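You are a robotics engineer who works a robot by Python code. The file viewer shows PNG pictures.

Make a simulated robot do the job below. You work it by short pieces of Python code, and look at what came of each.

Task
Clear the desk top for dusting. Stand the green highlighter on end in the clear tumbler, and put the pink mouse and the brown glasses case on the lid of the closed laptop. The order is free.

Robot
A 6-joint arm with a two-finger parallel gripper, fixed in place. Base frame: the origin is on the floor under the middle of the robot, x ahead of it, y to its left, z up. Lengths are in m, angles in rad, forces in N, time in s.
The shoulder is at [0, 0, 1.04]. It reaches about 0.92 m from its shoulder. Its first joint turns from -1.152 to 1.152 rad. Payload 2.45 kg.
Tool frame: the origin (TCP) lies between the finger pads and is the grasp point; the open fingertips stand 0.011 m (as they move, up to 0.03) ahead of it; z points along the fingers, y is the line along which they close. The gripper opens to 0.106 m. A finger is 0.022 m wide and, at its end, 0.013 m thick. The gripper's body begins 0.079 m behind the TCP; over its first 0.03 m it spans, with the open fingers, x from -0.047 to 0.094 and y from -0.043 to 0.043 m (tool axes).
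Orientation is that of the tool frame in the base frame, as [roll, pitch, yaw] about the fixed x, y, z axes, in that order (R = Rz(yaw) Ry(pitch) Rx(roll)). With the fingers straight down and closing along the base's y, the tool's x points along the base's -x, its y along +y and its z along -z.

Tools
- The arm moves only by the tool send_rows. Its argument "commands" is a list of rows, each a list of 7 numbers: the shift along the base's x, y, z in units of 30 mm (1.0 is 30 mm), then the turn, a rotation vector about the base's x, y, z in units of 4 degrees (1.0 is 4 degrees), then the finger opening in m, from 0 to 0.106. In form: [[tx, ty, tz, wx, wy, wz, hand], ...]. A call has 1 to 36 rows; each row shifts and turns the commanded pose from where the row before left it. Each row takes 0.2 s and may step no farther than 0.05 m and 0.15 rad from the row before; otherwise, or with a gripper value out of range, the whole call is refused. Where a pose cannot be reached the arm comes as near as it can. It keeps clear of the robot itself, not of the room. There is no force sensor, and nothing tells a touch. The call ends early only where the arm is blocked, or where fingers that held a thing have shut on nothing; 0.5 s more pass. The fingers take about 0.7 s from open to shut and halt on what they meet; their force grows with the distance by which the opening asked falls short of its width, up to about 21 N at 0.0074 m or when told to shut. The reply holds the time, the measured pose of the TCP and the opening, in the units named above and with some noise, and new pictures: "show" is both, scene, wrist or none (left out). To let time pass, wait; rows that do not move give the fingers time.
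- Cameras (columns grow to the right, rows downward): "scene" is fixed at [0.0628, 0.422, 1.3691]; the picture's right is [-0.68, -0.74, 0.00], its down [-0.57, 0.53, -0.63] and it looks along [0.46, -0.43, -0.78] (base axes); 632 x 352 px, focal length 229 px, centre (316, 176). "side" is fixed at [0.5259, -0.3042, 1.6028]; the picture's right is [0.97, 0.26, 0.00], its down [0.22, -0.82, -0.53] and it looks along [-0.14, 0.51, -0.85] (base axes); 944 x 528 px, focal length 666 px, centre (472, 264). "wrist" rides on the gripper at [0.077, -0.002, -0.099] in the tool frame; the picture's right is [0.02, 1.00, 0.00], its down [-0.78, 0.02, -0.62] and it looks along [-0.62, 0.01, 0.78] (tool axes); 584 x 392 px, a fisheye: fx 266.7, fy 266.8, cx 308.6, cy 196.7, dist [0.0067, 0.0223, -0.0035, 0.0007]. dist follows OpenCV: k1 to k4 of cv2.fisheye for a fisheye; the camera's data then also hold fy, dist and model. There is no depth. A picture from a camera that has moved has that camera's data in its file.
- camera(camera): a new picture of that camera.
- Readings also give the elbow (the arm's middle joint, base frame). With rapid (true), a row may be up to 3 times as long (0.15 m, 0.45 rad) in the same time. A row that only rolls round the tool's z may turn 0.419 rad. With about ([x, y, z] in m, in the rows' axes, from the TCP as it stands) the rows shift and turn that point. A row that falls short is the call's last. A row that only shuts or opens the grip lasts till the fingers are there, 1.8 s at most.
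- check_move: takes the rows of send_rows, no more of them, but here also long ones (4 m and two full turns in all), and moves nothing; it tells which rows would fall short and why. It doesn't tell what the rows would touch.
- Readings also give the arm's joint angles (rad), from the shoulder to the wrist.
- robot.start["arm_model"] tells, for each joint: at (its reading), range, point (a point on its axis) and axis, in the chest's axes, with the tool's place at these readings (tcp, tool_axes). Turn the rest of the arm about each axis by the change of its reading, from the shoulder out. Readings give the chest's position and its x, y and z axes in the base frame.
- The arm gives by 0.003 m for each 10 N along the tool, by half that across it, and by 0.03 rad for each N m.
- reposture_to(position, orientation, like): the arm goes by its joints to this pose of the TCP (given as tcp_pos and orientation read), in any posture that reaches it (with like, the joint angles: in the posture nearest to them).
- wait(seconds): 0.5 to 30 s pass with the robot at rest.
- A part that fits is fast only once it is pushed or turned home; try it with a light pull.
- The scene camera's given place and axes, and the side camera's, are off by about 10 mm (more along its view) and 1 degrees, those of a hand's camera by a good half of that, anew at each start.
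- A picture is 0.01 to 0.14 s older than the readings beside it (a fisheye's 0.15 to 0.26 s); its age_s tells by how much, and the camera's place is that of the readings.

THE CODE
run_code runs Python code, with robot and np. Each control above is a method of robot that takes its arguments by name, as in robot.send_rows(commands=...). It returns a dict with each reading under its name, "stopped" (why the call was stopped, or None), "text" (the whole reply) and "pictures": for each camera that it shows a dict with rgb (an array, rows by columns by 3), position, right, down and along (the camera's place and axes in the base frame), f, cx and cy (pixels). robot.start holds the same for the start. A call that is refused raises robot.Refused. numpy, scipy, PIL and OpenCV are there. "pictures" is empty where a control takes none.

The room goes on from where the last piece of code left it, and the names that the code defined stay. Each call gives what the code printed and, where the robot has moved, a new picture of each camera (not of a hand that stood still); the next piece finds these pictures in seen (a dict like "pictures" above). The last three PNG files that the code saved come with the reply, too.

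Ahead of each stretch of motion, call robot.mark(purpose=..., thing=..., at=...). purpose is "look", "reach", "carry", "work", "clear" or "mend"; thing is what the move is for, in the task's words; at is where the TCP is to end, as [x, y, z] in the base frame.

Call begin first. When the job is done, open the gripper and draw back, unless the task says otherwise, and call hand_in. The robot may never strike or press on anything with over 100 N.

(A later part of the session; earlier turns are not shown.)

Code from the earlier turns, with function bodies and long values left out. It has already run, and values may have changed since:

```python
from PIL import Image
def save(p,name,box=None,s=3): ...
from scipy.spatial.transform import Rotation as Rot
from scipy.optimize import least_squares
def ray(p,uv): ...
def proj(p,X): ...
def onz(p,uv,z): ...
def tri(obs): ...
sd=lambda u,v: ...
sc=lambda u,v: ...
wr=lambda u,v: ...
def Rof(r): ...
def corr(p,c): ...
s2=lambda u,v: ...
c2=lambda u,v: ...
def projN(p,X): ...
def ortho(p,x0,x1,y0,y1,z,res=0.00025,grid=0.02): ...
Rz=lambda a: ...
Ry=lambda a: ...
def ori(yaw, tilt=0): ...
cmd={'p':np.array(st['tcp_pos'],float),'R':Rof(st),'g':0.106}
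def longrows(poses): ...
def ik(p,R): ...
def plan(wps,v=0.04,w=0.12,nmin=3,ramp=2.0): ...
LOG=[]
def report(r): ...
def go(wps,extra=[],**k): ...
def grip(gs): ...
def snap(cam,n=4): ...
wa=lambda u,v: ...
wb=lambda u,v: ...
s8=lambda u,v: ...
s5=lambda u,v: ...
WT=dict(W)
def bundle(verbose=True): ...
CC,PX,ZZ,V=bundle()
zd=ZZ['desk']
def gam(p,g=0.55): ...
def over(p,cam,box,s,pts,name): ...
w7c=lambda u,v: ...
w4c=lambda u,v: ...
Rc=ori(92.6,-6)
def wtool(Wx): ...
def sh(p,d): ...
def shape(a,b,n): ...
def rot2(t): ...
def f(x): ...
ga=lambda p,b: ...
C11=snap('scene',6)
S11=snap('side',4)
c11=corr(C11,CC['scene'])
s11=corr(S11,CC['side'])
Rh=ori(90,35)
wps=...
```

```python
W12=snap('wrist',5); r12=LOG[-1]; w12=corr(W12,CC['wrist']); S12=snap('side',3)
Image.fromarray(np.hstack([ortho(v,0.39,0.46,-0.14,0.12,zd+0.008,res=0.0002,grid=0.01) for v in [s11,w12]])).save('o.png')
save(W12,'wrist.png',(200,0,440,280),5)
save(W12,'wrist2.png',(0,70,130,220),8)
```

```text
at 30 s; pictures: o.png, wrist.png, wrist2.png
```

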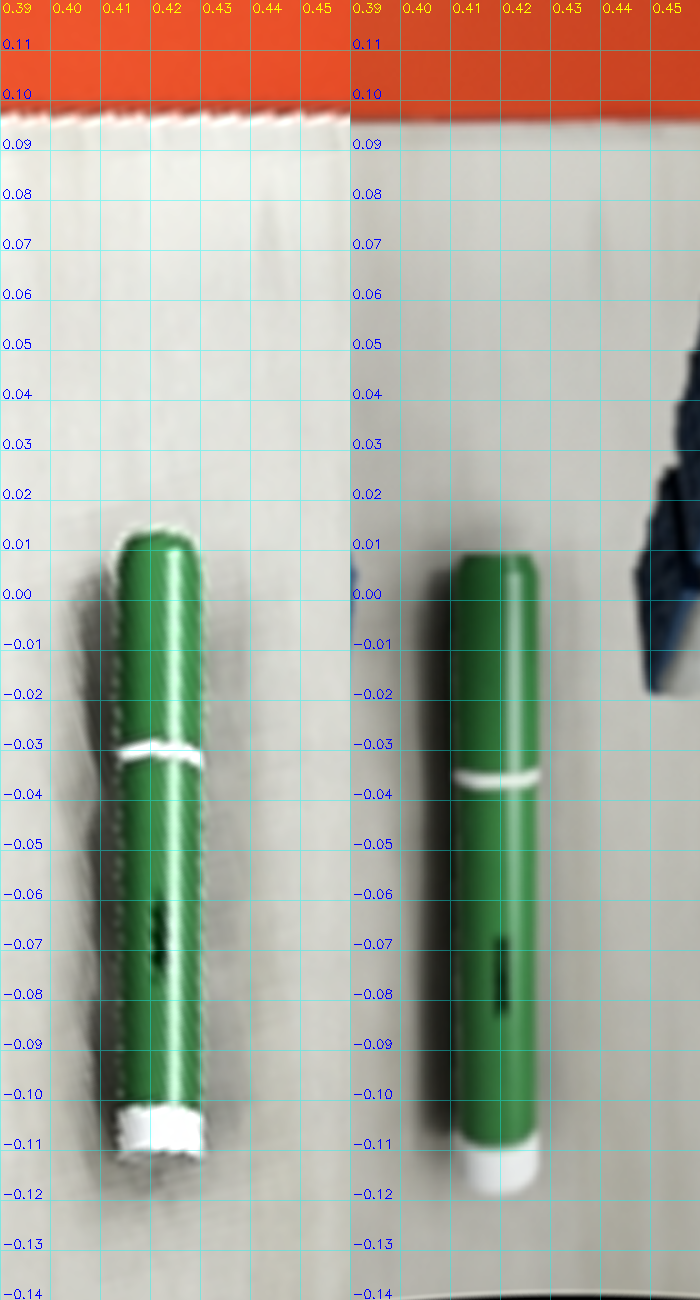

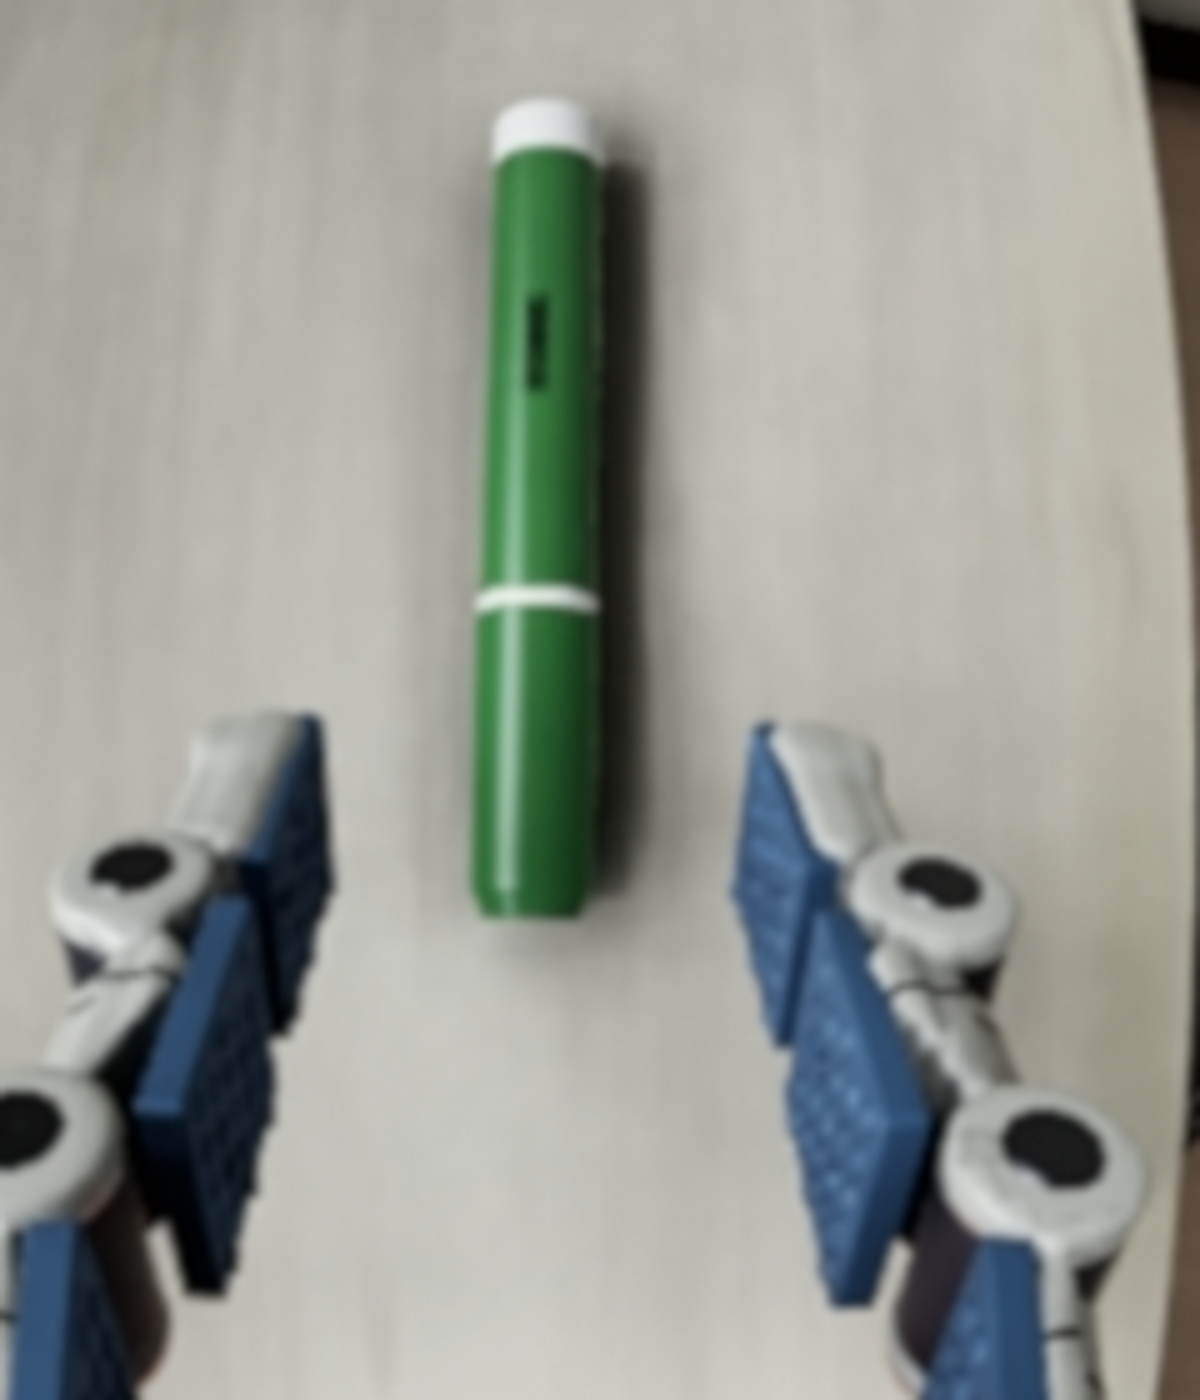

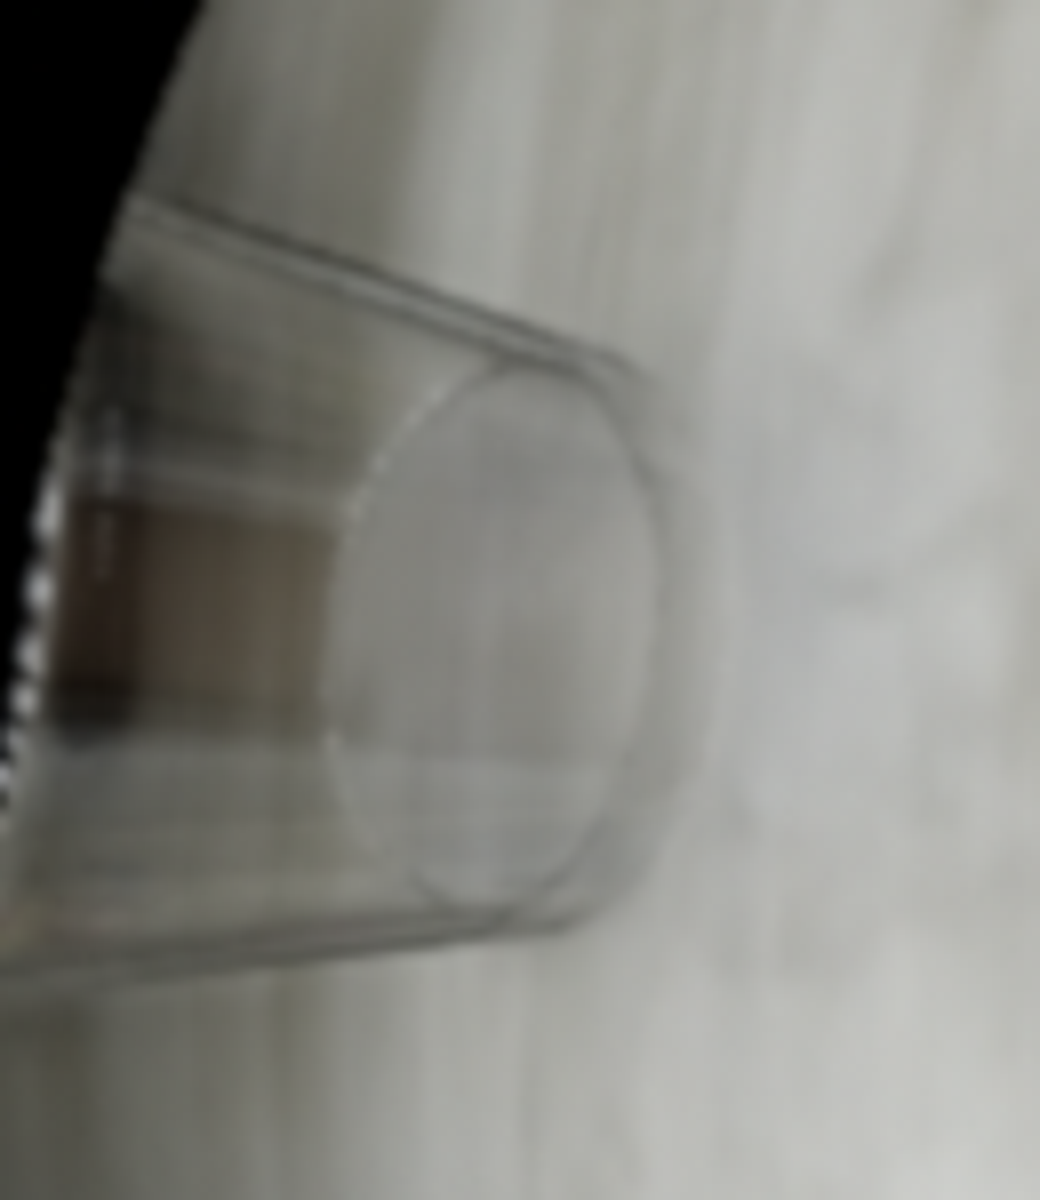

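```python
gh=np.array([0.4202,-0.0003,0.7708])
robot.mark(purpose='reach',thing='green highlighter',at=gh.tolist())
r=go([(gh,Rh,0.038)],v=0.016,extra=[0.0,0.0])
W13=snap('wrist',4); r13=LOG[-1]; w13=corr(W13,CC['wrist'])
save(W13,'wrist.png',(200,0,440,280),5)
Image.fromarray(ortho(w13,0.39,0.46,-0.14,0.04,zd+0.008,res=0.0002,grid=0.01)).save('o.png')
w12c=lambda u,v:(u/8,70+v/8)
fl=[w12c(*a) for a in [(520,358),(440,392),(375,465),(335,560),(322,700),(350,810),(420,890),(500,915),(570,865),(620,770),(655,620),(648,490),(600,395)]]
def circ(P):
    s=least_squares(lambda c:np.hypot(P[:,0]-c[0],P[:,1]-c[1])-c[2],[P[:,0].mean(),P[:,1].mean(),0.03]); return s.x,np.std(s.fun)
for z in [0.742,0.745,0.748,0.751]: print(z,circ(np.array([onz(w12,a,z) for a in fl])))
print('base near',onz(w12,w12c(716,640),zd),'rim near',onz(w12,w12c(40,590),0.828))
```

```text
7 rows
t 32.2 tcp [0.4192, 0.0007, 0.7706] cmd [ 0.4202 -0.0003  0.7708] rot err [-0.0041  0.0029  0.0017] w 0.0167 stopped None [-0.302, 0.923, 0.0, 2.819, -0.593, 1.744, -1.325]
0.742 (array([ 0.6591, -0.0226,  0.0343]), np.float64(0.0006392612320264884))
0.745 (array([ 0.6553, -0.0221,  0.0338]), np.float64(0.0006291276963956053))
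0.748 (array([ 0.6516, -0.0217,  0.0332]), np.float64(0.0006189941607647252))
0.751 (array([ 0.6478, -0.0212,  0.0327]), np.float64(0.0006088606251338333))
base near [ 0.6177 -0.0198  0.738 ] rim near [ 0.6155 -0.0171  0.828 ]
at 32 s; pictures: scene, wrist, side, wrist.png, o.png
```

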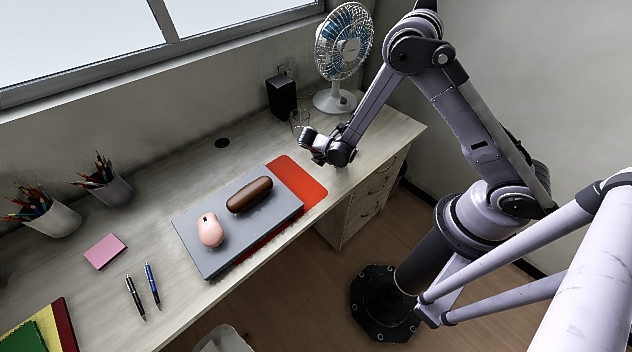

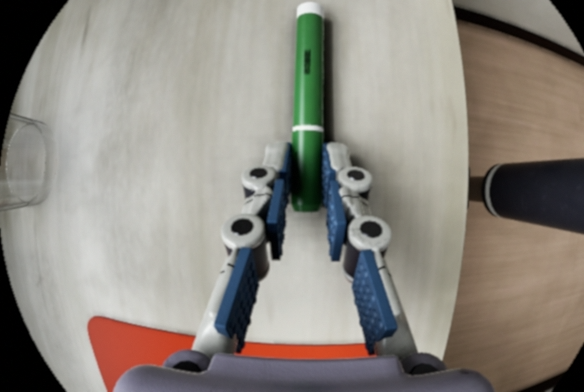

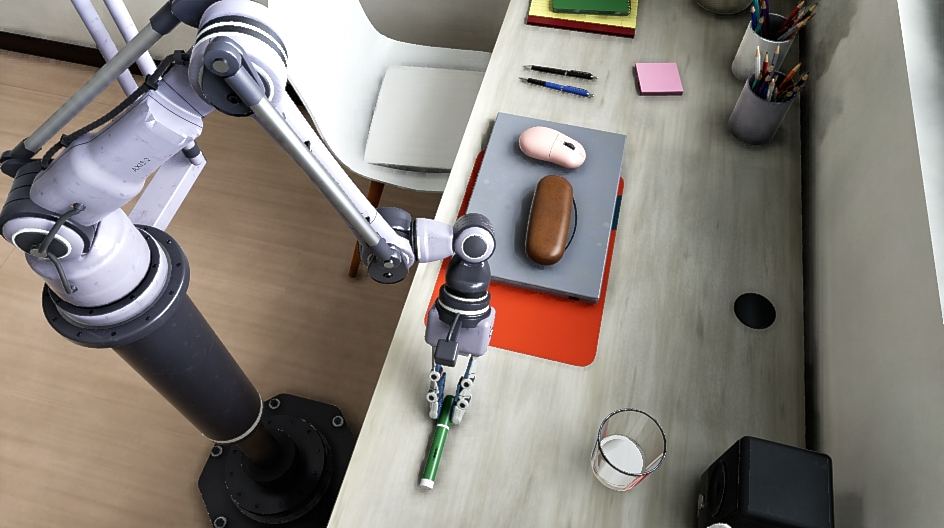

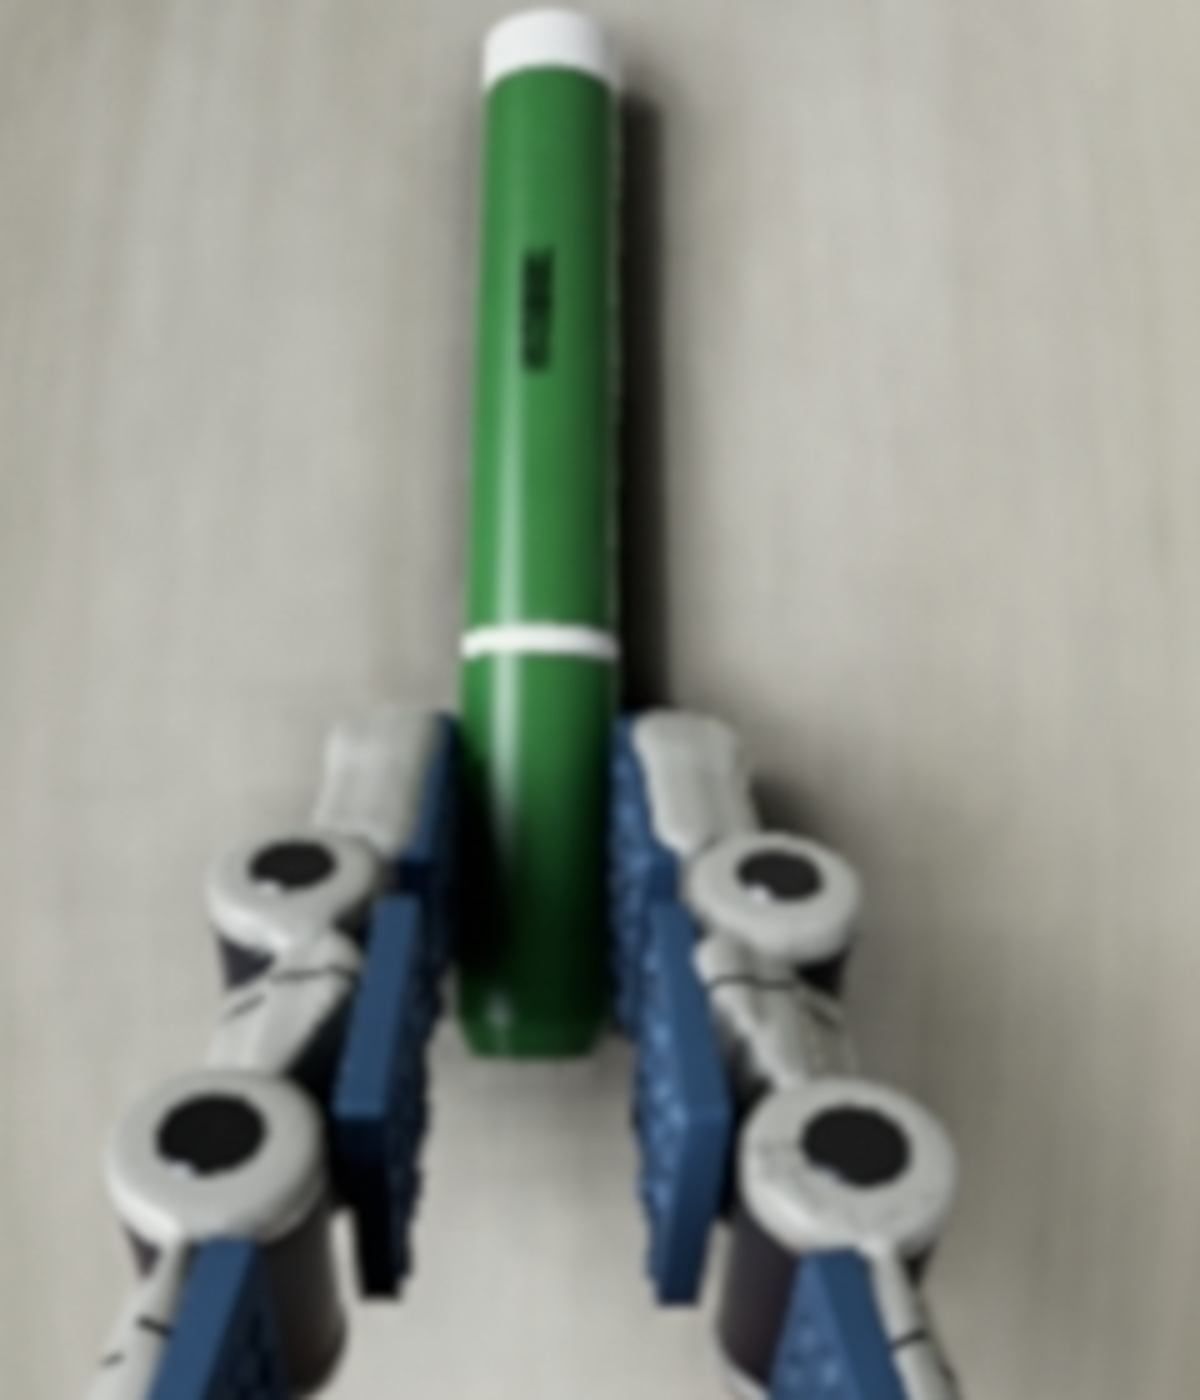

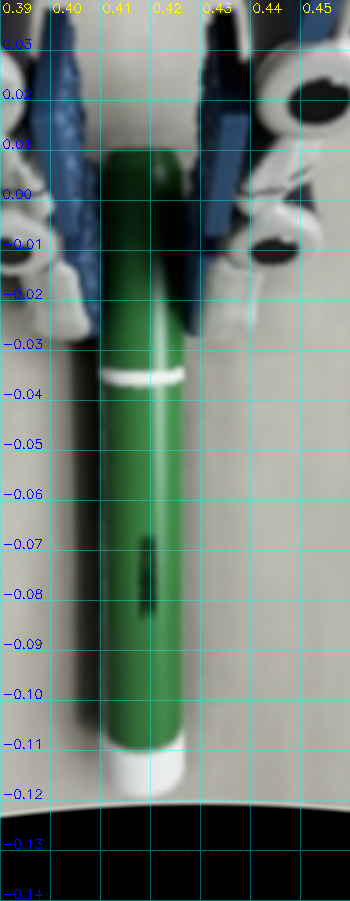

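```python
tipT=Rh.T@np.array([0,-0.113,-0.0244]); Rp=ori(0,-55)
rv=Rot.from_matrix(Rp@Rh.T).as_rotvec(); mid=lambda a:Rot.from_rotvec(rv*a).as_matrix()@Rh
above=np.array([0.651,-0.021,0.852])-Rp@tipT
wps=[((0.423,-0.001,0.81),mid(0.02),0.0,0.02),((0.49,-0.008,0.935),mid(0.45),0.0),((0.595,-0.019,0.982),mid(0.92),0.0),(above,Rp,0.0,0.022)]
rows,poses=plan(wps,v=0.035,w=0.13)
tips=np.array([p+R@tipT for p,R in poses]); print(np.c_[tips,np.hypot(tips[:,0]-0.651,tips[:,1]+0.021)])
c=robot.check_move(commands=rows); print(c['text'])
near=np.hypot(tips[:,0]-0.651,tips[:,1]+0.021)<0.08
if 'every row' in c['text'] and tips[near,2].min()>0.848 and tips[:,2].min()>0.746:
    robot.mark(purpose='carry',thing='green highlighter',at=above.tolist())
    r=go(wps,v=0.035,w=0.13)
```

```text
[[ 0.4202 -0.1134  0.7526  0.2486]
 [ 0.4204 -0.1134  0.767   0.2484]
 [ 0.4209 -0.1134  0.7826  0.248 ]
 [ 0.4219 -0.113   0.797   0.2469]
 [ 0.4239 -0.1117  0.8097  0.2445]
 [ 0.4274 -0.1093  0.8206  0.2404]
 [ 0.4325 -0.1054  0.8297  0.2342]
 [ 0.4395 -0.1002  0.837   0.2258]
 [ 0.4484 -0.094   0.8427  0.2154]
 [ 0.4586 -0.0872  0.8469  0.2035]
 [ 0.4694 -0.0808  0.8493  0.1912]
 [ 0.4813 -0.0744  0.8514  0.1779]
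 [ 0.4946 -0.0676  0.8537  0.1632]
 [ 0.5093 -0.0607  0.8563  0.1471]
 [ 0.5254 -0.0538  0.859   0.1298]
 [ 0.5429 -0.0471  0.8617  0.1112]
 [ 0.5615 -0.0408  0.8642  0.0917]
 [ 0.581  -0.035   0.8662  0.0714]
 [ 0.6014 -0.0299  0.8674  0.0504]
 [ 0.6228 -0.0254  0.8649  0.0285]
 [ 0.6427 -0.0222  0.8559  0.0084]
 [ 0.651  -0.021   0.852   0.    ]]
every row is in reach
22 rows
t 37.1 tcp [0.6245, -0.0217, 0.9627] cmd [ 0.6266 -0.021   0.965 ] rot err [ 0.0009  0.0029 -0.0013] w 0.0167 stopped None [0.047, 0.515, 0.0, 2.429, 0.065, 0.616, -0.077]
at 37 s; pictures: scene, wrist, side
```

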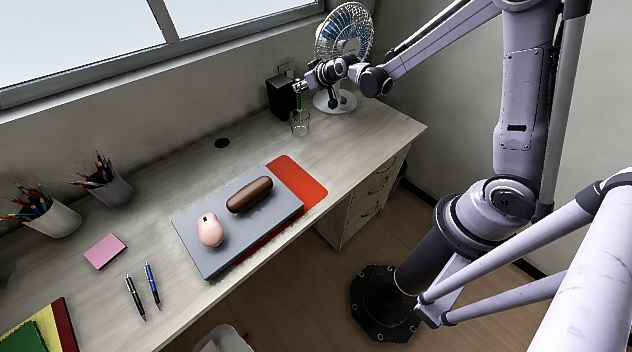

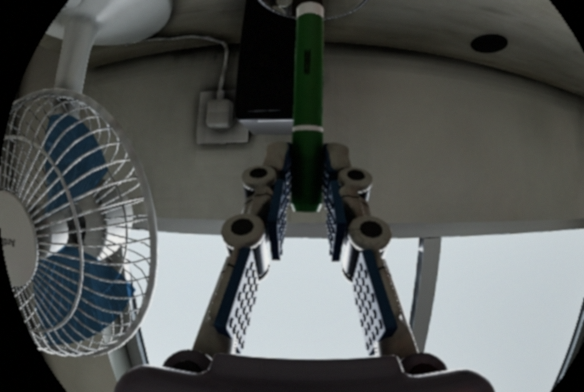

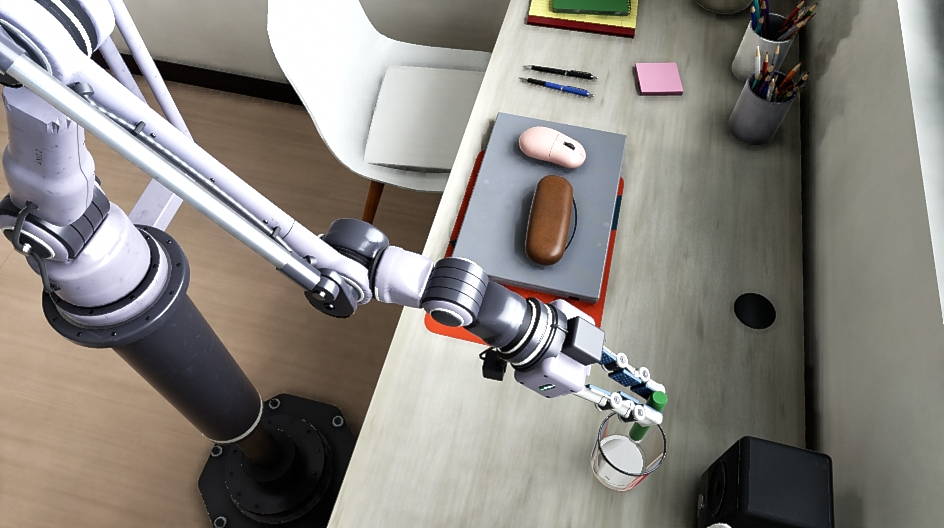

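```python
S14=snap('side',3); C14=snap('scene',5); W14=snap('wrist',3); r14=LOG[-1]
t14=np.array(r14['tcp_pos']); tip=t14+Rof(r14)@tipT; print(tip, W14['position']-Rof(r14)@WT['position'])
an=np.linspace(0,2*np.pi,25)
pts=[tip+[0,0,h] for h in (0,0.04,0.08,0.1225)]+[[0.652+0.039*np.cos(a),-0.02+0.039*np.sin(a),0.83] for a in an]+[[0.652+0.033*np.cos(a),-0.02+0.033*np.sin(a),0.748] for a in an]
over(gam(S14,0.8),s11,(575,370,695,500),9,pts,'side.png')
over(gam(C14,0.7),c11,(275,70,330,145),15,pts,'scene.png')
save(gam(W14),'wrist.png',(200,0,440,280),4)
```

```text
[ 0.6486 -0.0216  0.8496] [ 0.6255 -0.02    0.9648]
at 37 s; pictures: side.png, scene.png, wrist.png
```

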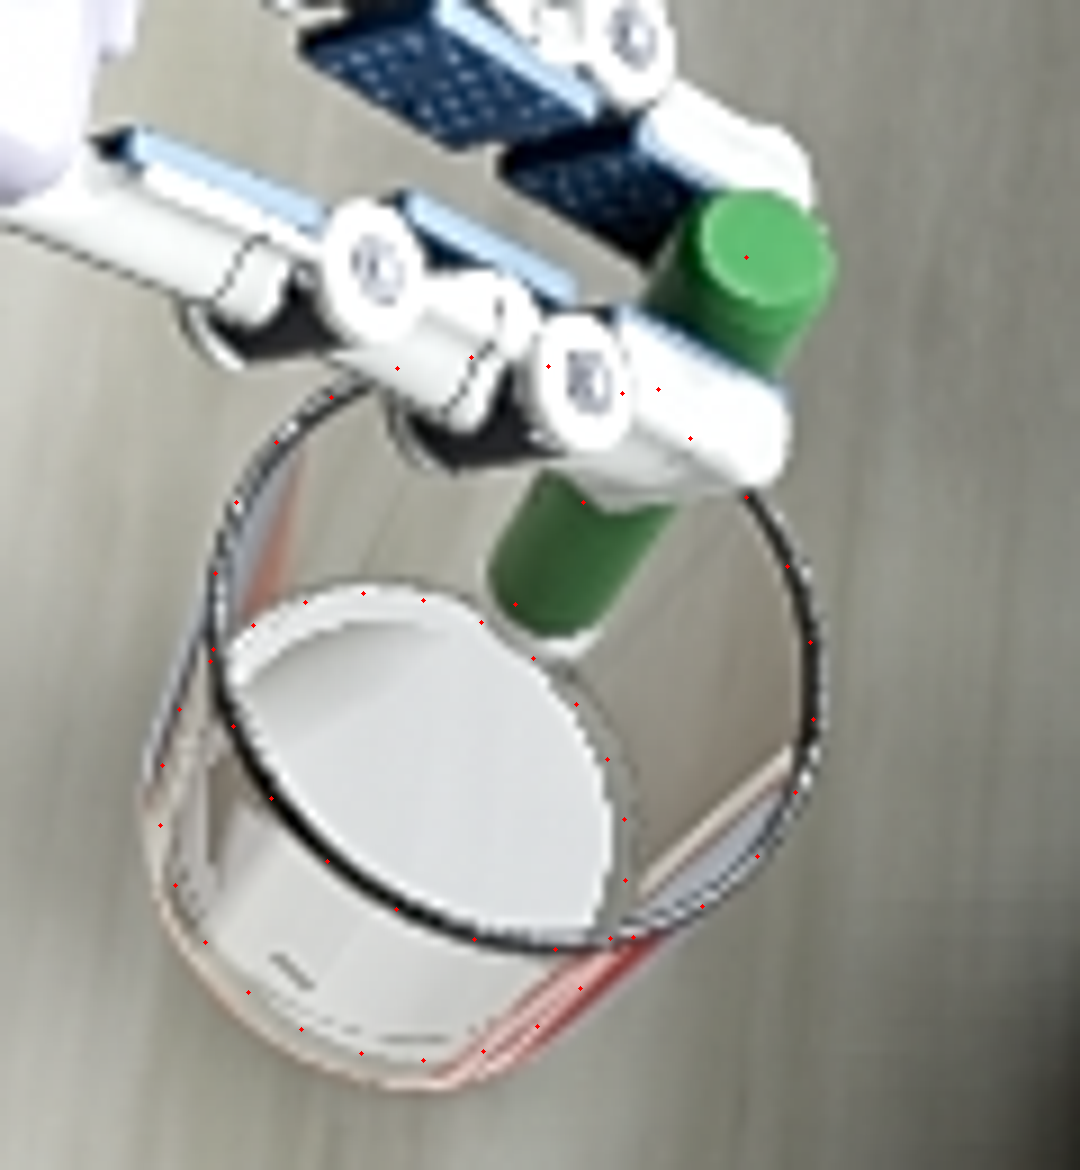

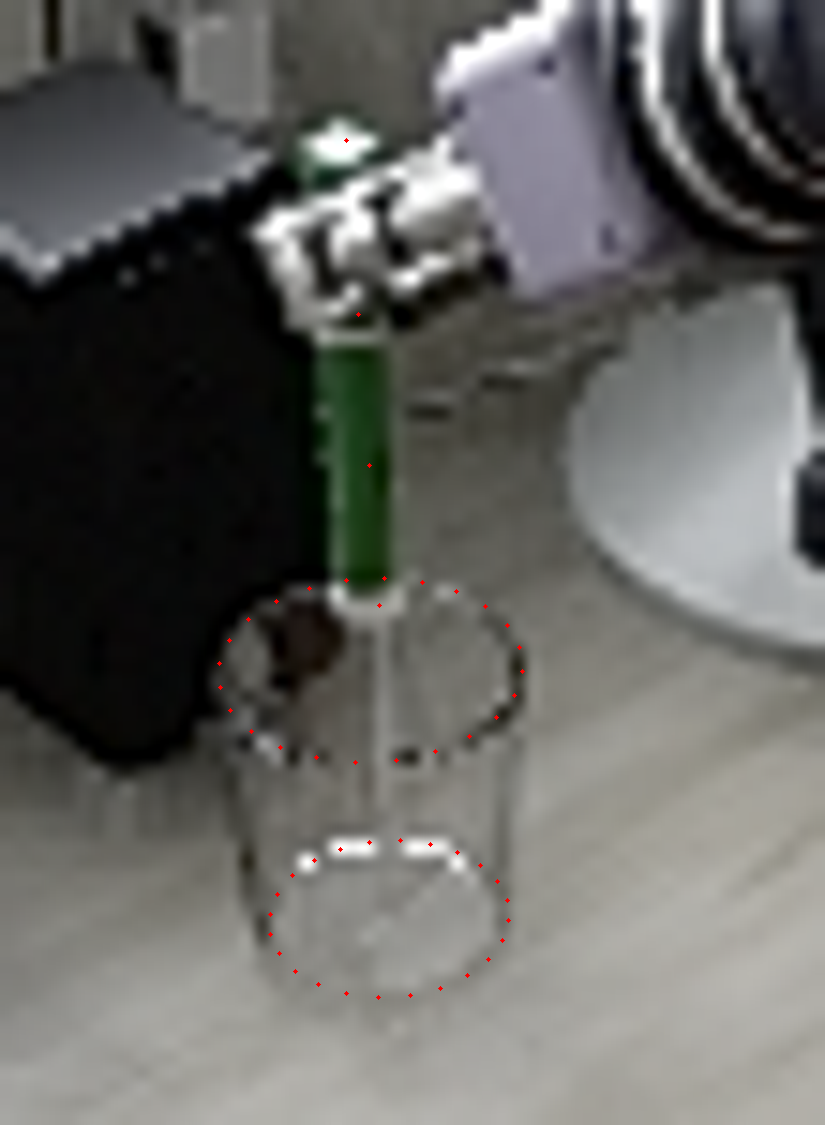

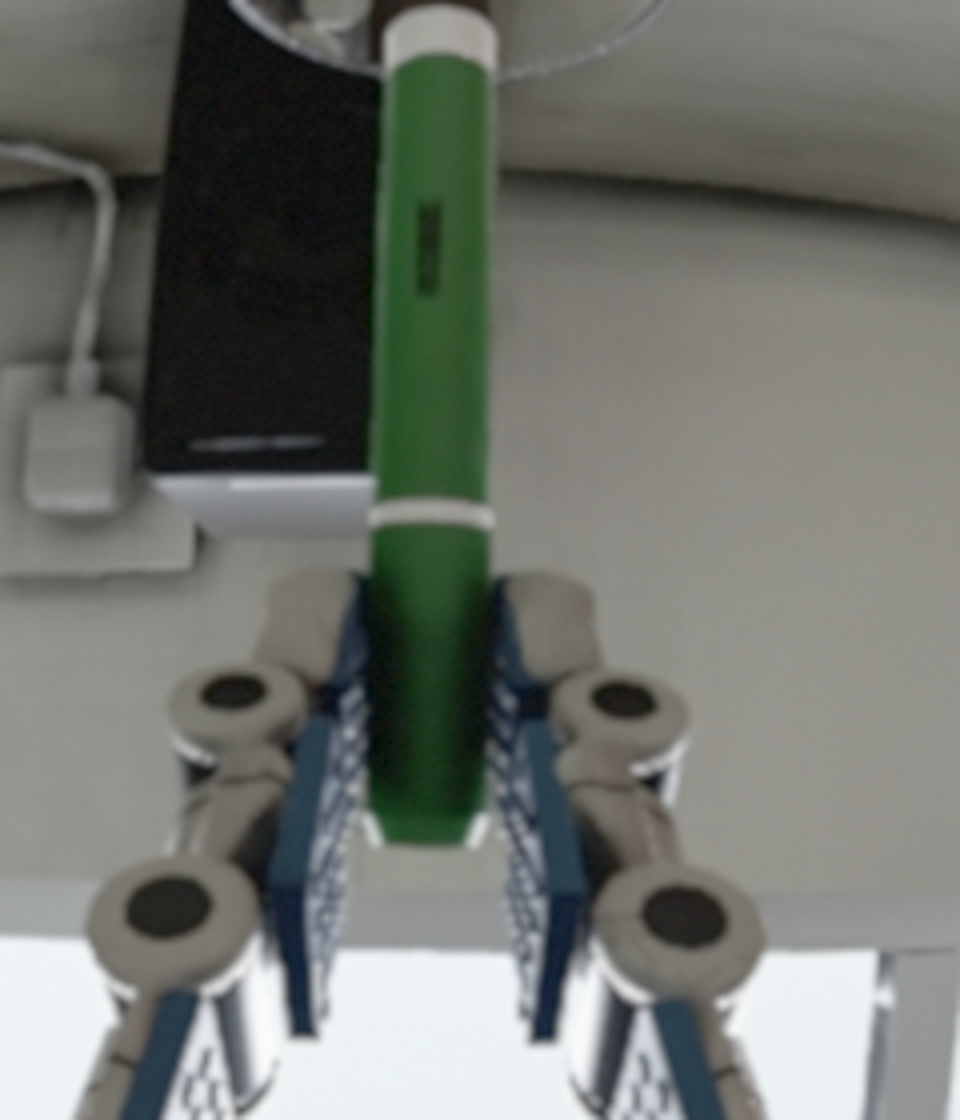

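```python
pl=np.array([0.6262,-0.021,0.8618])
robot.mark(purpose='carry',thing='green highlighter',at=pl.tolist())
r=go([(pl+[0,0,0.014],Rp,0.0,0.024),(pl,Rp,0.0,0.007)])
S15=snap('side',3); C15=snap('scene',5); W15=snap('wrist',3); r15=LOG[-1]
tip=np.array(r15['tcp_pos'])+Rof(r15)@tipT; print(tip, W15['position']-Rof(r15)@WT['position'])
def fk(q):
    return 1.04+0.312*np.cos(q[1])+0.288*np.cos(q[3])-0.226*np.sin(q[5])*np.cos(q[4])
print(fk(r14['joint angles'])-0.965,fk(r15['joint angles'])-pl[2])
pts=[tip+[0,0,h] for h in (0,0.04,0.08,0.1225)]+pts[4:]
over(gam(S15,0.8),s11,(575,370,695,500),9,pts,'side.png')
over(gam(C15,0.7),c11,(275,70,330,145),15,pts,'scene.png')
save(gam(W15),'wrist.png',(200,0,440,280),4)
```

```text
8 rows
t 38.9 tcp [0.6277, -0.0214, 0.8638] cmd [ 0.6262 -0.021   0.8618] rot err [ 0.0003 -0.0051 -0.0001] w 0.0167 stopped None [0.049, 0.808, 0.0, 2.728, 0.068, 0.607, -0.082]
[ 0.6527 -0.0214  0.7509] [ 0.6267 -0.0216  0.8635]
-0.0016908479022296197 0.0014445635121572709
at 39 s; pictures: scene, wrist, side, side.png, scene.png, wrist.png
```

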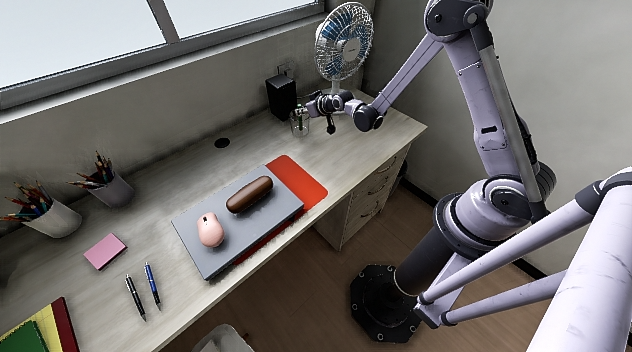

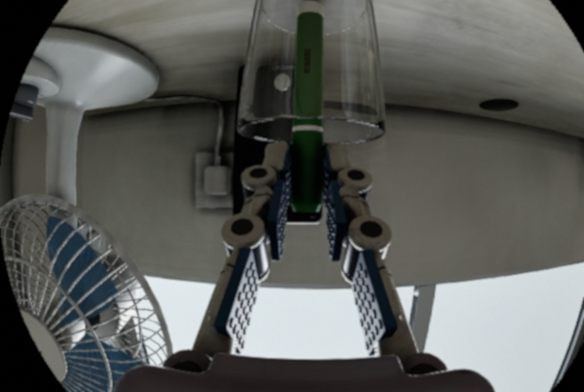

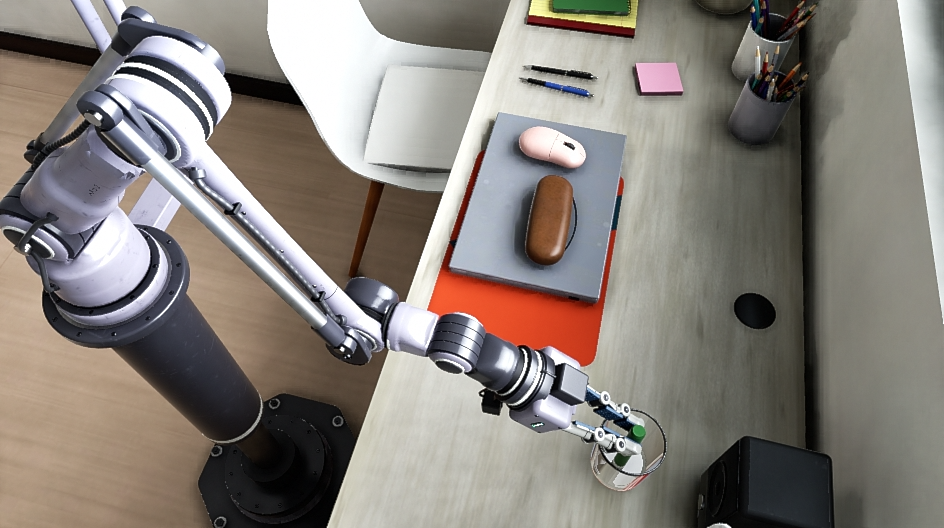

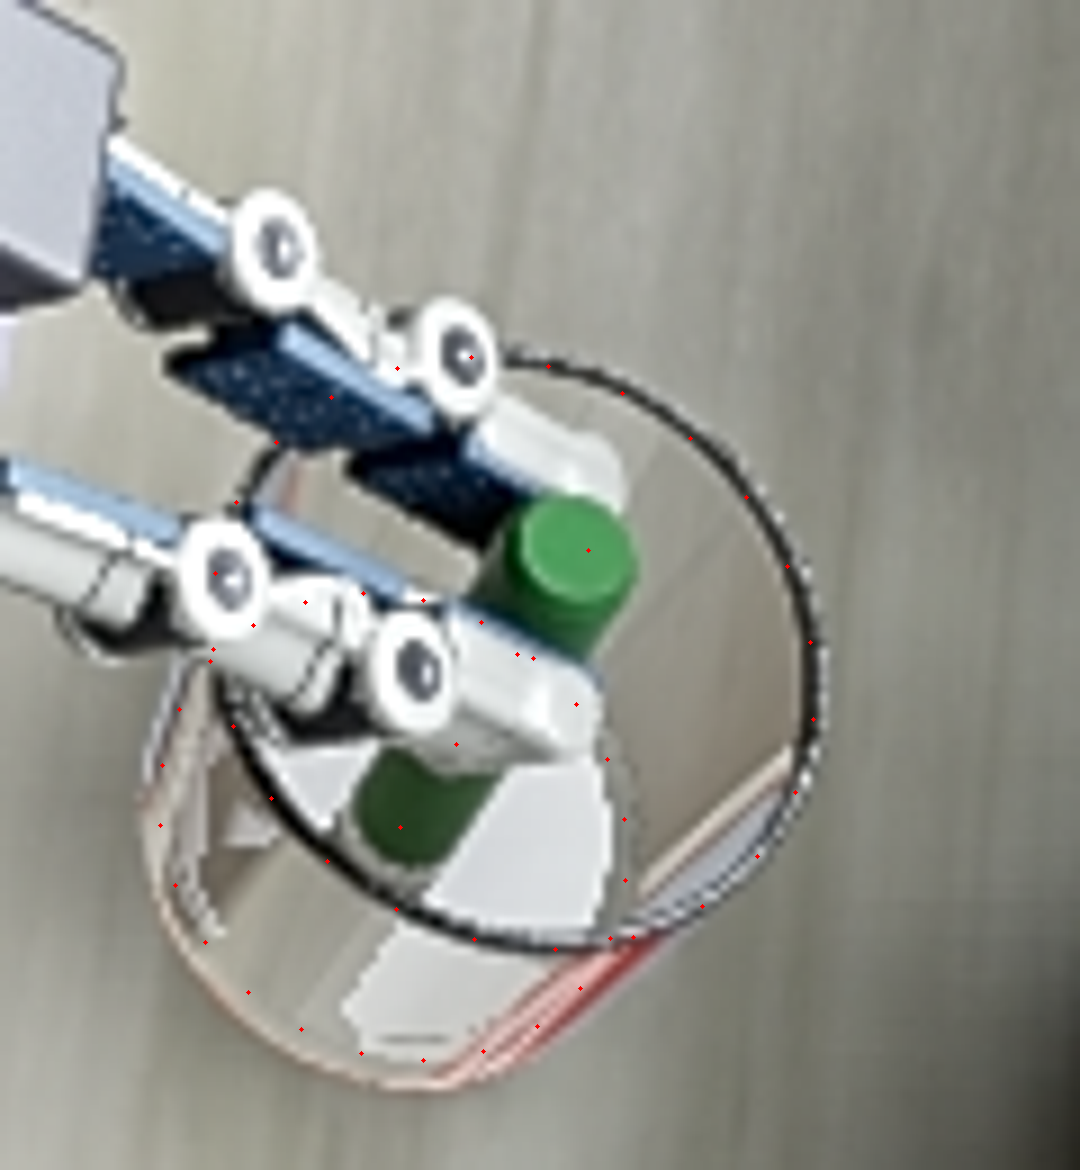

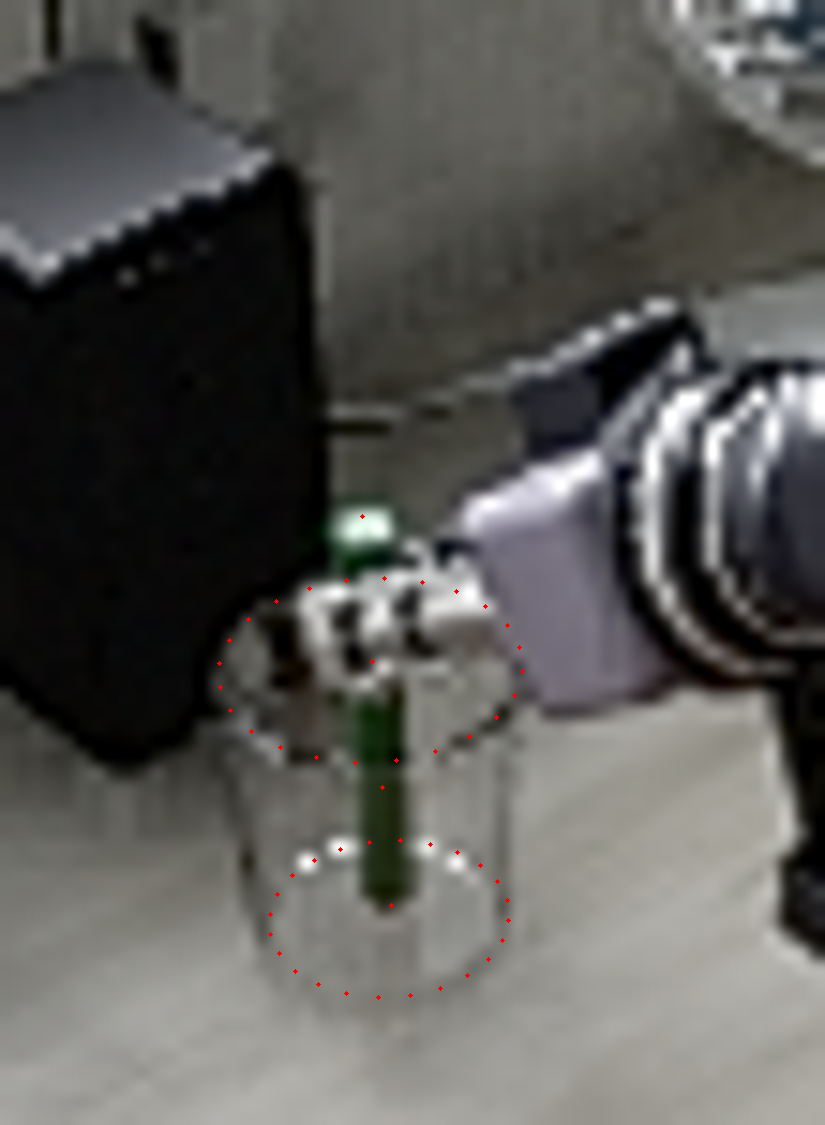

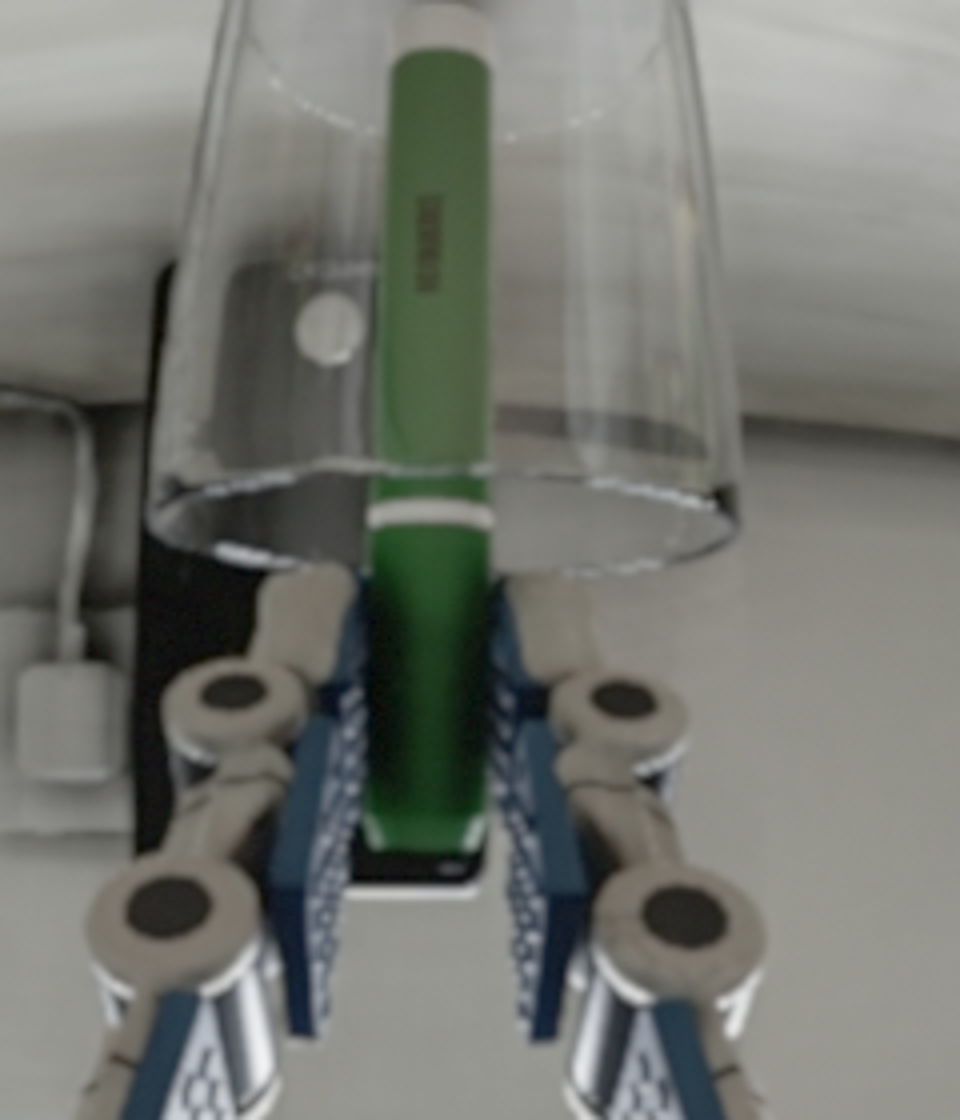

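```python
end=pl+np.array([-0.13,0,0.12])
robot.mark(purpose='clear',thing='green highlighter',at=end.tolist())
pre=[[0,0,0.0008/0.03,0,0,0,0.018],[0,0,0.0008/0.03,0,0,0,0.028],[0,0,0.0004/0.03,0,0,0,0.04],[0,0,0,0,0,0,0.046]]
cmd['p']=cmd['p']+[0,0,0.002]; cmd['g']=0.046
rows,poses=plan([(pl+np.array([-0.035,0,0.035]),Rp,0.06,0.022),(end,Rp,0.10)],v=0.035)
r=robot.send_rows(commands=pre+rows); cmd.update(p=poses[-1][0],R=poses[-1][1],g=0.10); report(r)
S16=snap('side',2); C16=snap('scene',3)
save(S16,'side.png',(400,90,820,528),3)
save(gam(C16,0.8),'scene.png',(150,60,400,300),5)
```

```text
t 42.2 tcp [0.4973, -0.0212, 0.98] cmd [ 0.4962 -0.021   0.9818] rot err [ 0.0003  0.0029 -0.0021] w 0.0996 stopped None [0.065, 0.162, 0.0, 2.539, 0.089, 0.618, -0.108]
at 42 s; pictures: scene, wrist, side, side.png, scene.png
```

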